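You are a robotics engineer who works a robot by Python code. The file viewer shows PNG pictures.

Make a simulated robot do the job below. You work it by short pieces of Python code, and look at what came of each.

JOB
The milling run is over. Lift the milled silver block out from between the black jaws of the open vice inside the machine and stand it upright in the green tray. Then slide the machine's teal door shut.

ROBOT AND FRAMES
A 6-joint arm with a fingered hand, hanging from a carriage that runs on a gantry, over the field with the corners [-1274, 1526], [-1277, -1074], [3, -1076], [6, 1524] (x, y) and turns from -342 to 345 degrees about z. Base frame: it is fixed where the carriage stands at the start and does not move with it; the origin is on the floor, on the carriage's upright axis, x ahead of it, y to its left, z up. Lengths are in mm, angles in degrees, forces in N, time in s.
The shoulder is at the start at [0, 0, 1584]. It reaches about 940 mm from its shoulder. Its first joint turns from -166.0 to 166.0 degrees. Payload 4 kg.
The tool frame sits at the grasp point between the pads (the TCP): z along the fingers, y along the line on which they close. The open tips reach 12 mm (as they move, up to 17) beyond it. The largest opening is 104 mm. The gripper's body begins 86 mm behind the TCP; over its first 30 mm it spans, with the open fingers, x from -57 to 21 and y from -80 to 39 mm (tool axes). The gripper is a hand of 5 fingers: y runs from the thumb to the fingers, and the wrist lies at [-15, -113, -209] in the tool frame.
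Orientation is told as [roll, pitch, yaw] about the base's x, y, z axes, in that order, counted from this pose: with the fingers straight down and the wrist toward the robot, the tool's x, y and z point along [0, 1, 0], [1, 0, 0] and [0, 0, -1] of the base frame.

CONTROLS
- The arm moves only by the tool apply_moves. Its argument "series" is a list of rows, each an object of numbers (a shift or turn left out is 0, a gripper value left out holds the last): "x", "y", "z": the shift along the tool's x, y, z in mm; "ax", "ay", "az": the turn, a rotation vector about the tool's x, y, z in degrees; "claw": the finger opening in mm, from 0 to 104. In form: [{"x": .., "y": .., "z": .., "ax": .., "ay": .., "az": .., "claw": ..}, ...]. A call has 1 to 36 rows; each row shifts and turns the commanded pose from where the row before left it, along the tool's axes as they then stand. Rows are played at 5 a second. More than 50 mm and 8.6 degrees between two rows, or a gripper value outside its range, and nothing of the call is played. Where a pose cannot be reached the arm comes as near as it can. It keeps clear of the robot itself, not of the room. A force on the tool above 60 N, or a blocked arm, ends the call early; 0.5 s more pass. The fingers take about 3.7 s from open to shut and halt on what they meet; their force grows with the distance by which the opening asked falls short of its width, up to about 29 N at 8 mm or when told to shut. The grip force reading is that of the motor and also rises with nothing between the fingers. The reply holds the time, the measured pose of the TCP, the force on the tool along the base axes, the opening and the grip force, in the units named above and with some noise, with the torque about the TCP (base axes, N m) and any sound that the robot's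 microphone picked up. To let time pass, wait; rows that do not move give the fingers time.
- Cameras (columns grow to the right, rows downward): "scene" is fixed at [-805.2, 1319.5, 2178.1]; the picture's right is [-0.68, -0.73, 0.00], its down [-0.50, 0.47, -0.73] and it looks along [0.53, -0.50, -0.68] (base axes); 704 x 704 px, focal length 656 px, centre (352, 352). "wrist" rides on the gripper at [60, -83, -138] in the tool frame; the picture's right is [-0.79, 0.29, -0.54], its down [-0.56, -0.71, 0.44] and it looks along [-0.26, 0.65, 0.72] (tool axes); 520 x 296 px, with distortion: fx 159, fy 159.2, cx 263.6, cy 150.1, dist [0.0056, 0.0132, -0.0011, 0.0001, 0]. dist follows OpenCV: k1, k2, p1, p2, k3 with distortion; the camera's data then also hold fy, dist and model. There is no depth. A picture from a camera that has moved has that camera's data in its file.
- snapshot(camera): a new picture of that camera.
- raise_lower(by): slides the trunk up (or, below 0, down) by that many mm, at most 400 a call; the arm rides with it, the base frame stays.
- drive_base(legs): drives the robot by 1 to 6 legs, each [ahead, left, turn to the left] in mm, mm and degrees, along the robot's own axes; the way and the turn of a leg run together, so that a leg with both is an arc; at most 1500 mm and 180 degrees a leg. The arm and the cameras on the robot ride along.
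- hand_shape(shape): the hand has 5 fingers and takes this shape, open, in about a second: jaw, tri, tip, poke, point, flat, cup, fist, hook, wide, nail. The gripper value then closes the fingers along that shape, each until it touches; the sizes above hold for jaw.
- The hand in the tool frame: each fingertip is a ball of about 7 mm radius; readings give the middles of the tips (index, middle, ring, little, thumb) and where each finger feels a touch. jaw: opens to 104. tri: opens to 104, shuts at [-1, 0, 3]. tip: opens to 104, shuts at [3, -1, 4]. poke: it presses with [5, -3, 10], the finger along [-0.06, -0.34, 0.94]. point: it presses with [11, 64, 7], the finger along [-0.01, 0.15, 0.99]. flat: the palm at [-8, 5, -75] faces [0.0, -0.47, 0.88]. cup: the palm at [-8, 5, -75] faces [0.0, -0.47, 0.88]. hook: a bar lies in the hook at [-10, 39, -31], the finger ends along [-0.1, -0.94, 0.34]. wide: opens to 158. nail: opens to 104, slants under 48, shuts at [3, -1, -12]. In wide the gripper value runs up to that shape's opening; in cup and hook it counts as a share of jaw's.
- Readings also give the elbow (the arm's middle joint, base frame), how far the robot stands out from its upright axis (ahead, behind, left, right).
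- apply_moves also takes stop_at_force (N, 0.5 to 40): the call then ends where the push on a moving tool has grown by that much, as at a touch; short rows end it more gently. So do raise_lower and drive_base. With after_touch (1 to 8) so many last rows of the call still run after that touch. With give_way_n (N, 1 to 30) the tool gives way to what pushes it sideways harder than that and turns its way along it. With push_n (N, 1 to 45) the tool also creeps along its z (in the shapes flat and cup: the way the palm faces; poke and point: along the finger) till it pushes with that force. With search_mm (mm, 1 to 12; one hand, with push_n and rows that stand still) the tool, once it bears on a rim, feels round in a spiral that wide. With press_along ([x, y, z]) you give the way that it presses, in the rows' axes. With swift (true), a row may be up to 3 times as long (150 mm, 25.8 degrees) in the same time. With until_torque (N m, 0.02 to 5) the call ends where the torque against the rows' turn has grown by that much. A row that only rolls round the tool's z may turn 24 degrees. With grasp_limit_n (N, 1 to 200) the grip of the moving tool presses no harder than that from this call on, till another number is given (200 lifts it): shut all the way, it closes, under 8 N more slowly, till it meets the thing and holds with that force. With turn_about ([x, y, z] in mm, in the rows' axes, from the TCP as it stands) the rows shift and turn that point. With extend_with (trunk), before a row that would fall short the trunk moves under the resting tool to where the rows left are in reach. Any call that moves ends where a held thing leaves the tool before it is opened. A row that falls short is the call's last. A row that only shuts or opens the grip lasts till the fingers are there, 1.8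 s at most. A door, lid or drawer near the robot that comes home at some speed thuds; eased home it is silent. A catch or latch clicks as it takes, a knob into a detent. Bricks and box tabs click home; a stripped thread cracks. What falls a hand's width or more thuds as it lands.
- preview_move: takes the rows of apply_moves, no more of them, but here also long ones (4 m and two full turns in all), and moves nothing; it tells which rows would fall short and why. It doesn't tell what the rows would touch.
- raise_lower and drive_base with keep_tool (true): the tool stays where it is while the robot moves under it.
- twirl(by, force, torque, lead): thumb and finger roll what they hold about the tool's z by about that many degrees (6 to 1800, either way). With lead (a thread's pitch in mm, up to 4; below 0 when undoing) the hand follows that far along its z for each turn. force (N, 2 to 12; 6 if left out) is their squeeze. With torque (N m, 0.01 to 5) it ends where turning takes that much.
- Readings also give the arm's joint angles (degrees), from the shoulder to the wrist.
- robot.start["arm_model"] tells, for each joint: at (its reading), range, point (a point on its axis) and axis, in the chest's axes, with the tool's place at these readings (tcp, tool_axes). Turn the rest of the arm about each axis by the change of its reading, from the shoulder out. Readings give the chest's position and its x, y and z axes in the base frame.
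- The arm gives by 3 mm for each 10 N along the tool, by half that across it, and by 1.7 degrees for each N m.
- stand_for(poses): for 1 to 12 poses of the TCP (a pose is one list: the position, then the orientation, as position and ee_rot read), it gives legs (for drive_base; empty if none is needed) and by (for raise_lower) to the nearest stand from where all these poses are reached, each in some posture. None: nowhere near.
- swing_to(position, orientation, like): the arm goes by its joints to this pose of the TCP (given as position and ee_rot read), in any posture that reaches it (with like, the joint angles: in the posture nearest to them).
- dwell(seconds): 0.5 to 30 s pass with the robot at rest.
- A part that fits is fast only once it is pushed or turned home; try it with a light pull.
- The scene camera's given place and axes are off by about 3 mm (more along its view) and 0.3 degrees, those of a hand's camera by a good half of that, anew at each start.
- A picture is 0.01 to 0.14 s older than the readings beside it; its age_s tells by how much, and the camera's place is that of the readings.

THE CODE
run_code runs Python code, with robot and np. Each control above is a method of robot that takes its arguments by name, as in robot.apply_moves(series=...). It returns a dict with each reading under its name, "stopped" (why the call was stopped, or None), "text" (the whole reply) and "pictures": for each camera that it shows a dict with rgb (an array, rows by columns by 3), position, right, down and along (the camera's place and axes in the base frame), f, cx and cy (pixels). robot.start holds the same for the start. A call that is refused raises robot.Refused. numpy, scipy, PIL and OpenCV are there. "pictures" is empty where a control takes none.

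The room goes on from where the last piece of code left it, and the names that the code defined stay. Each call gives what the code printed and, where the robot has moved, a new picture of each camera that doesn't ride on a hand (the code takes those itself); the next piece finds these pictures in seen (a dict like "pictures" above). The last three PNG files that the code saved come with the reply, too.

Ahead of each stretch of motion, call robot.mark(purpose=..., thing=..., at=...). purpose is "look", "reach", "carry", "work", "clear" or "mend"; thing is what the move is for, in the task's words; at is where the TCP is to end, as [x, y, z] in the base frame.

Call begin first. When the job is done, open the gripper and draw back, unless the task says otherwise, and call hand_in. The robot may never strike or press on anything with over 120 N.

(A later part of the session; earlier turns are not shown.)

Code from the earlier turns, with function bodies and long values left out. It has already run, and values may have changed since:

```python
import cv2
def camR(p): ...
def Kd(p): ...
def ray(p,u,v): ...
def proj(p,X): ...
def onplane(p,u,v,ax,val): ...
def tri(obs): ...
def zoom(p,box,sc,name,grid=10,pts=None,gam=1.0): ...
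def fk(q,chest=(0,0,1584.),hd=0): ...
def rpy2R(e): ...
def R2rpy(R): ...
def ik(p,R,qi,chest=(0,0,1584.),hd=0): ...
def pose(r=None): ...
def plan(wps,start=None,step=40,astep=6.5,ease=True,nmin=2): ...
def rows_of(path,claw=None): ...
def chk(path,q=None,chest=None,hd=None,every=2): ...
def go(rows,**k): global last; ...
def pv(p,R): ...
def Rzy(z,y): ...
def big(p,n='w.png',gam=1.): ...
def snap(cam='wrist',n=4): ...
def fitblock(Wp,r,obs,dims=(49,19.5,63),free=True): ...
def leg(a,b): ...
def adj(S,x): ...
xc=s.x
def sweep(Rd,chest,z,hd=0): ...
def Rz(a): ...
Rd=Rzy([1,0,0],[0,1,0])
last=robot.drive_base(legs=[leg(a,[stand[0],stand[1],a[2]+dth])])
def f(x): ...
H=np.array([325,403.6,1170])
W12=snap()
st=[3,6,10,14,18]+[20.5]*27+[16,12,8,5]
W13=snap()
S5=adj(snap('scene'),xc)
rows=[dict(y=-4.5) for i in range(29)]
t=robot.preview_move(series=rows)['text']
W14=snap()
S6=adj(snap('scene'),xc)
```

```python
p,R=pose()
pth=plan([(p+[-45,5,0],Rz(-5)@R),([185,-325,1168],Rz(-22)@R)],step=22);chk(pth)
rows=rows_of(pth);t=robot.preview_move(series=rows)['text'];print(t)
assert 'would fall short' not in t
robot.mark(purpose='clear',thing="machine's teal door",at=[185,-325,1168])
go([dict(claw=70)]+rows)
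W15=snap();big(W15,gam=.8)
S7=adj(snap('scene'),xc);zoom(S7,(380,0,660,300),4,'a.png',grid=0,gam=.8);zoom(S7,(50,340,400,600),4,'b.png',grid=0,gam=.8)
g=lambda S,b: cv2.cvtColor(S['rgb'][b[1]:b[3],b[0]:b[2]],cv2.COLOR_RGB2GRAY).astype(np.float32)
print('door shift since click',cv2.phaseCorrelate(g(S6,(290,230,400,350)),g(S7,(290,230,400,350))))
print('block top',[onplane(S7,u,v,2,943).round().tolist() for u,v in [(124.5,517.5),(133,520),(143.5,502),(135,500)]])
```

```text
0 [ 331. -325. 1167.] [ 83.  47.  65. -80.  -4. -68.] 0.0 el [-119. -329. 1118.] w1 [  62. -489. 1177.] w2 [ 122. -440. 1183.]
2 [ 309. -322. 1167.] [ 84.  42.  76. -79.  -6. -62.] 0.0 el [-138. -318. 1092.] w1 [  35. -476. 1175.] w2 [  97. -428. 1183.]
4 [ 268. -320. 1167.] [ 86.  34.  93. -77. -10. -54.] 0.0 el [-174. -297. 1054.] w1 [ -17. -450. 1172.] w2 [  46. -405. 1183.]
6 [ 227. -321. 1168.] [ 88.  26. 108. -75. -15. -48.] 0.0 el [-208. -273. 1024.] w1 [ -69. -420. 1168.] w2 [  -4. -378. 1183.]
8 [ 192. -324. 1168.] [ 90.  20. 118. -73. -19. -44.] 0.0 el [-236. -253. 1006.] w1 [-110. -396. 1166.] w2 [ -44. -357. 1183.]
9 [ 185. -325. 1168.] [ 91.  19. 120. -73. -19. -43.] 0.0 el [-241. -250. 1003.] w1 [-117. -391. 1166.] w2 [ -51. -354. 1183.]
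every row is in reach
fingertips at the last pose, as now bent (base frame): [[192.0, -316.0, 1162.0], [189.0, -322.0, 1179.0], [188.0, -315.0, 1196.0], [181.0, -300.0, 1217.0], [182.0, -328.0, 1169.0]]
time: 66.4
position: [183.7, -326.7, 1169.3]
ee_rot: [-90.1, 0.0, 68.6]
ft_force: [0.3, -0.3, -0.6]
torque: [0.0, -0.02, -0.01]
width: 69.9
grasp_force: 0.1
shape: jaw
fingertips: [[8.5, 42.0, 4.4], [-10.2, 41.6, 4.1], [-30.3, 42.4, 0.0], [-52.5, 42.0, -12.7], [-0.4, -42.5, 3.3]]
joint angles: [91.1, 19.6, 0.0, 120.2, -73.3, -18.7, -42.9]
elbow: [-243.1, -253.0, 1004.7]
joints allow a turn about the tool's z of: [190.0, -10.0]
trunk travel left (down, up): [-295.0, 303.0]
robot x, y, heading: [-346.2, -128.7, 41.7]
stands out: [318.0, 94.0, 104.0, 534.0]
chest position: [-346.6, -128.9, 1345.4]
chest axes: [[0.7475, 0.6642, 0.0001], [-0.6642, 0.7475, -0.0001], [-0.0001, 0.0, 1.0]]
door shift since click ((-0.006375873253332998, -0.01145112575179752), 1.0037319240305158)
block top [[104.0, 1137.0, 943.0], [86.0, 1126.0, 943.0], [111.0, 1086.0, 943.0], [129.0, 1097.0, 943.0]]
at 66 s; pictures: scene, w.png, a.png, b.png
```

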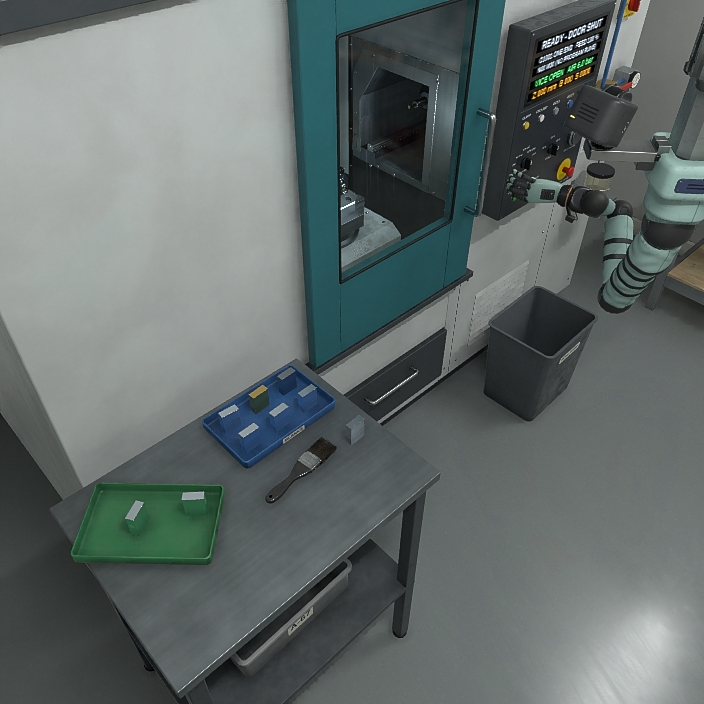

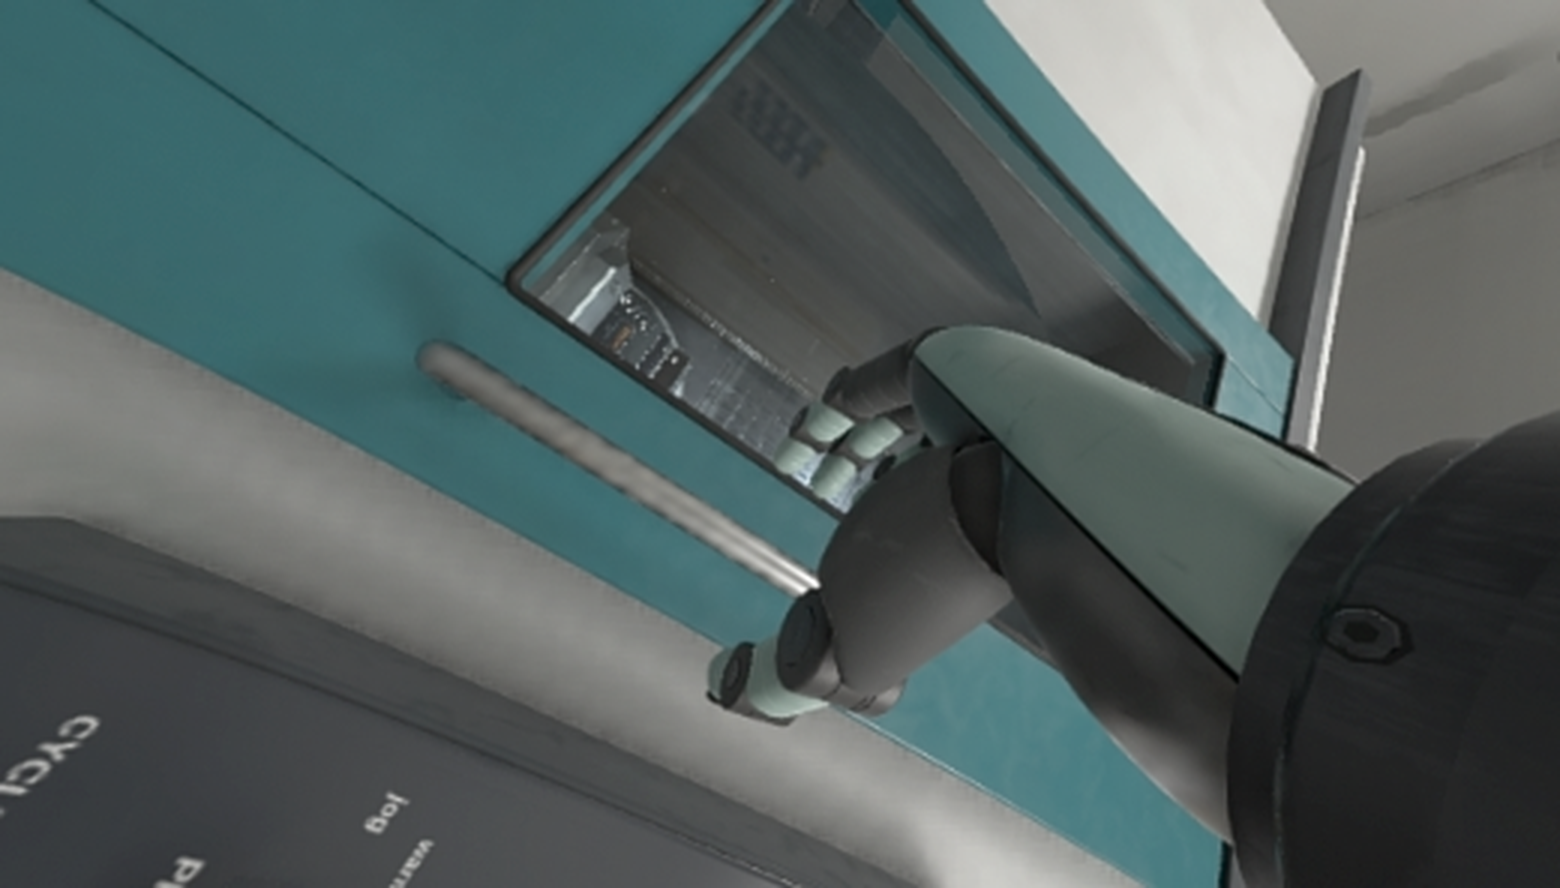

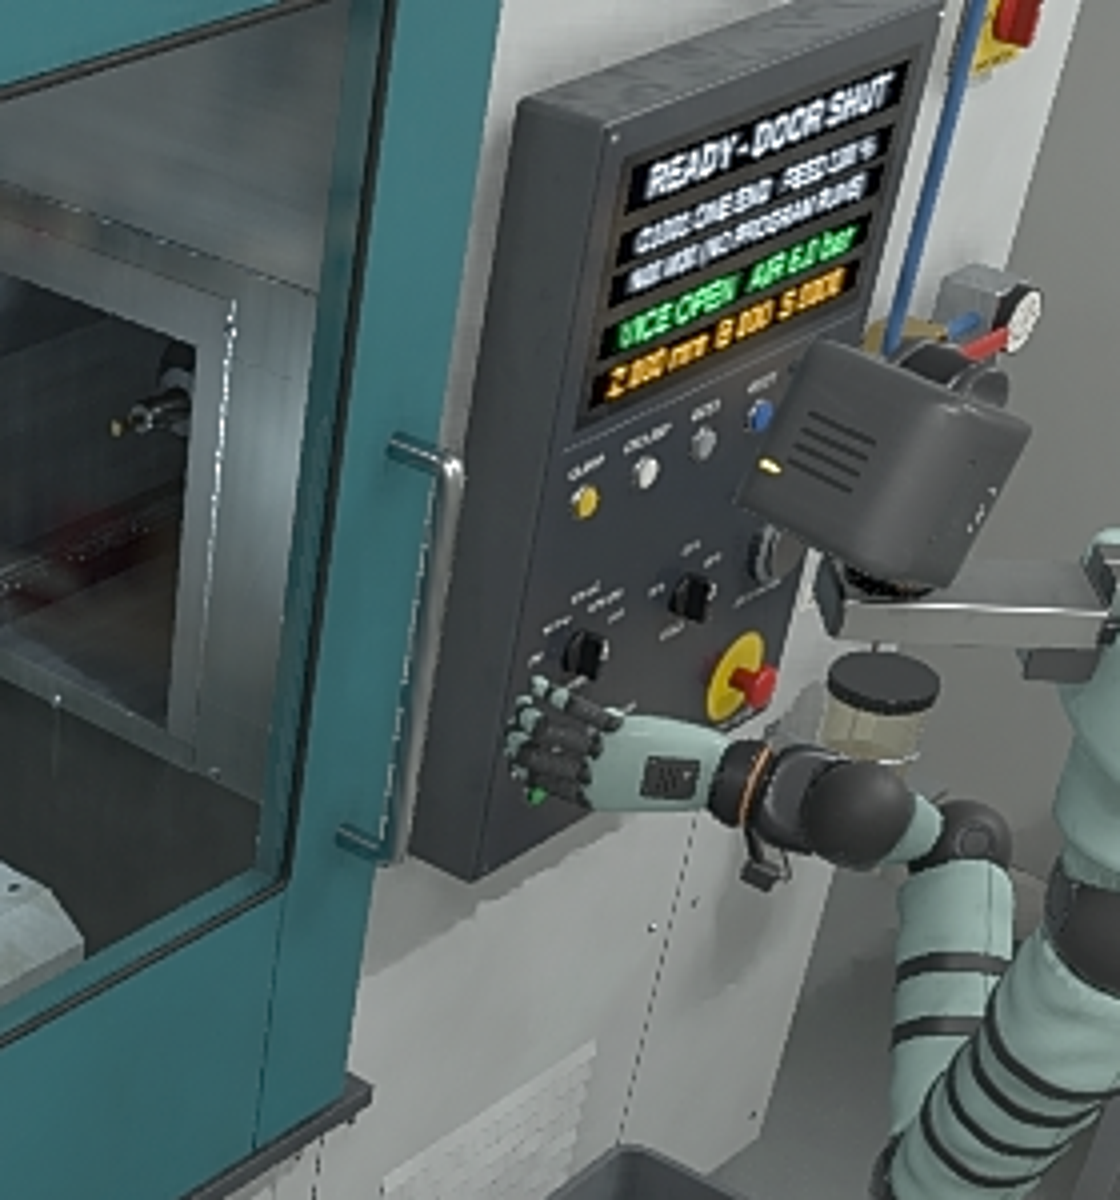

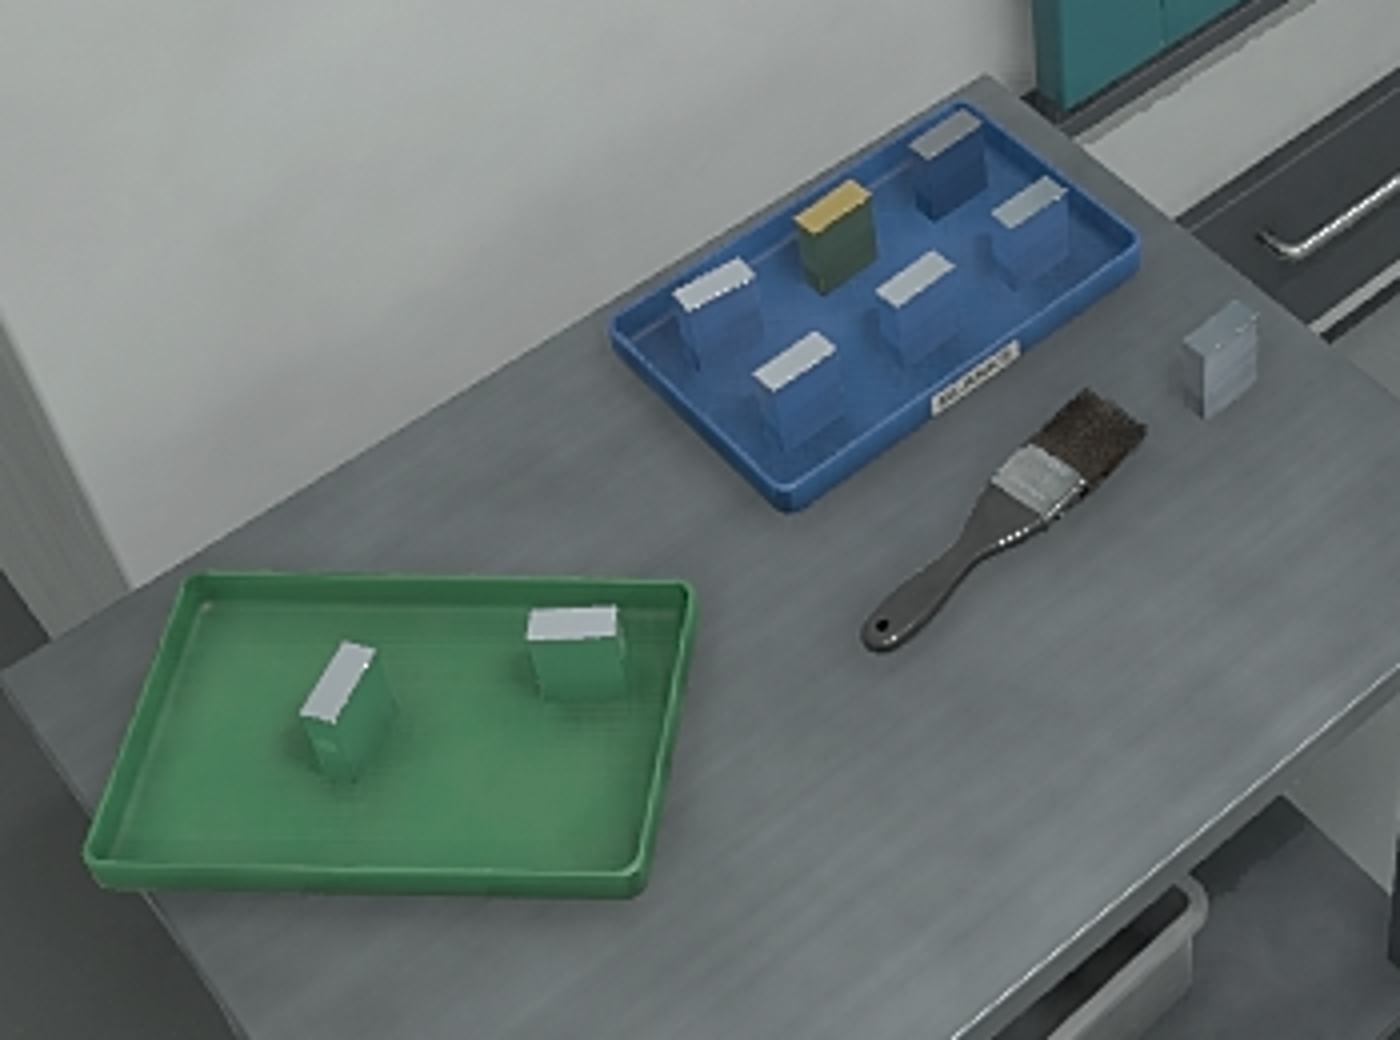

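Request:
hand_in()

```text
Handed in.
```

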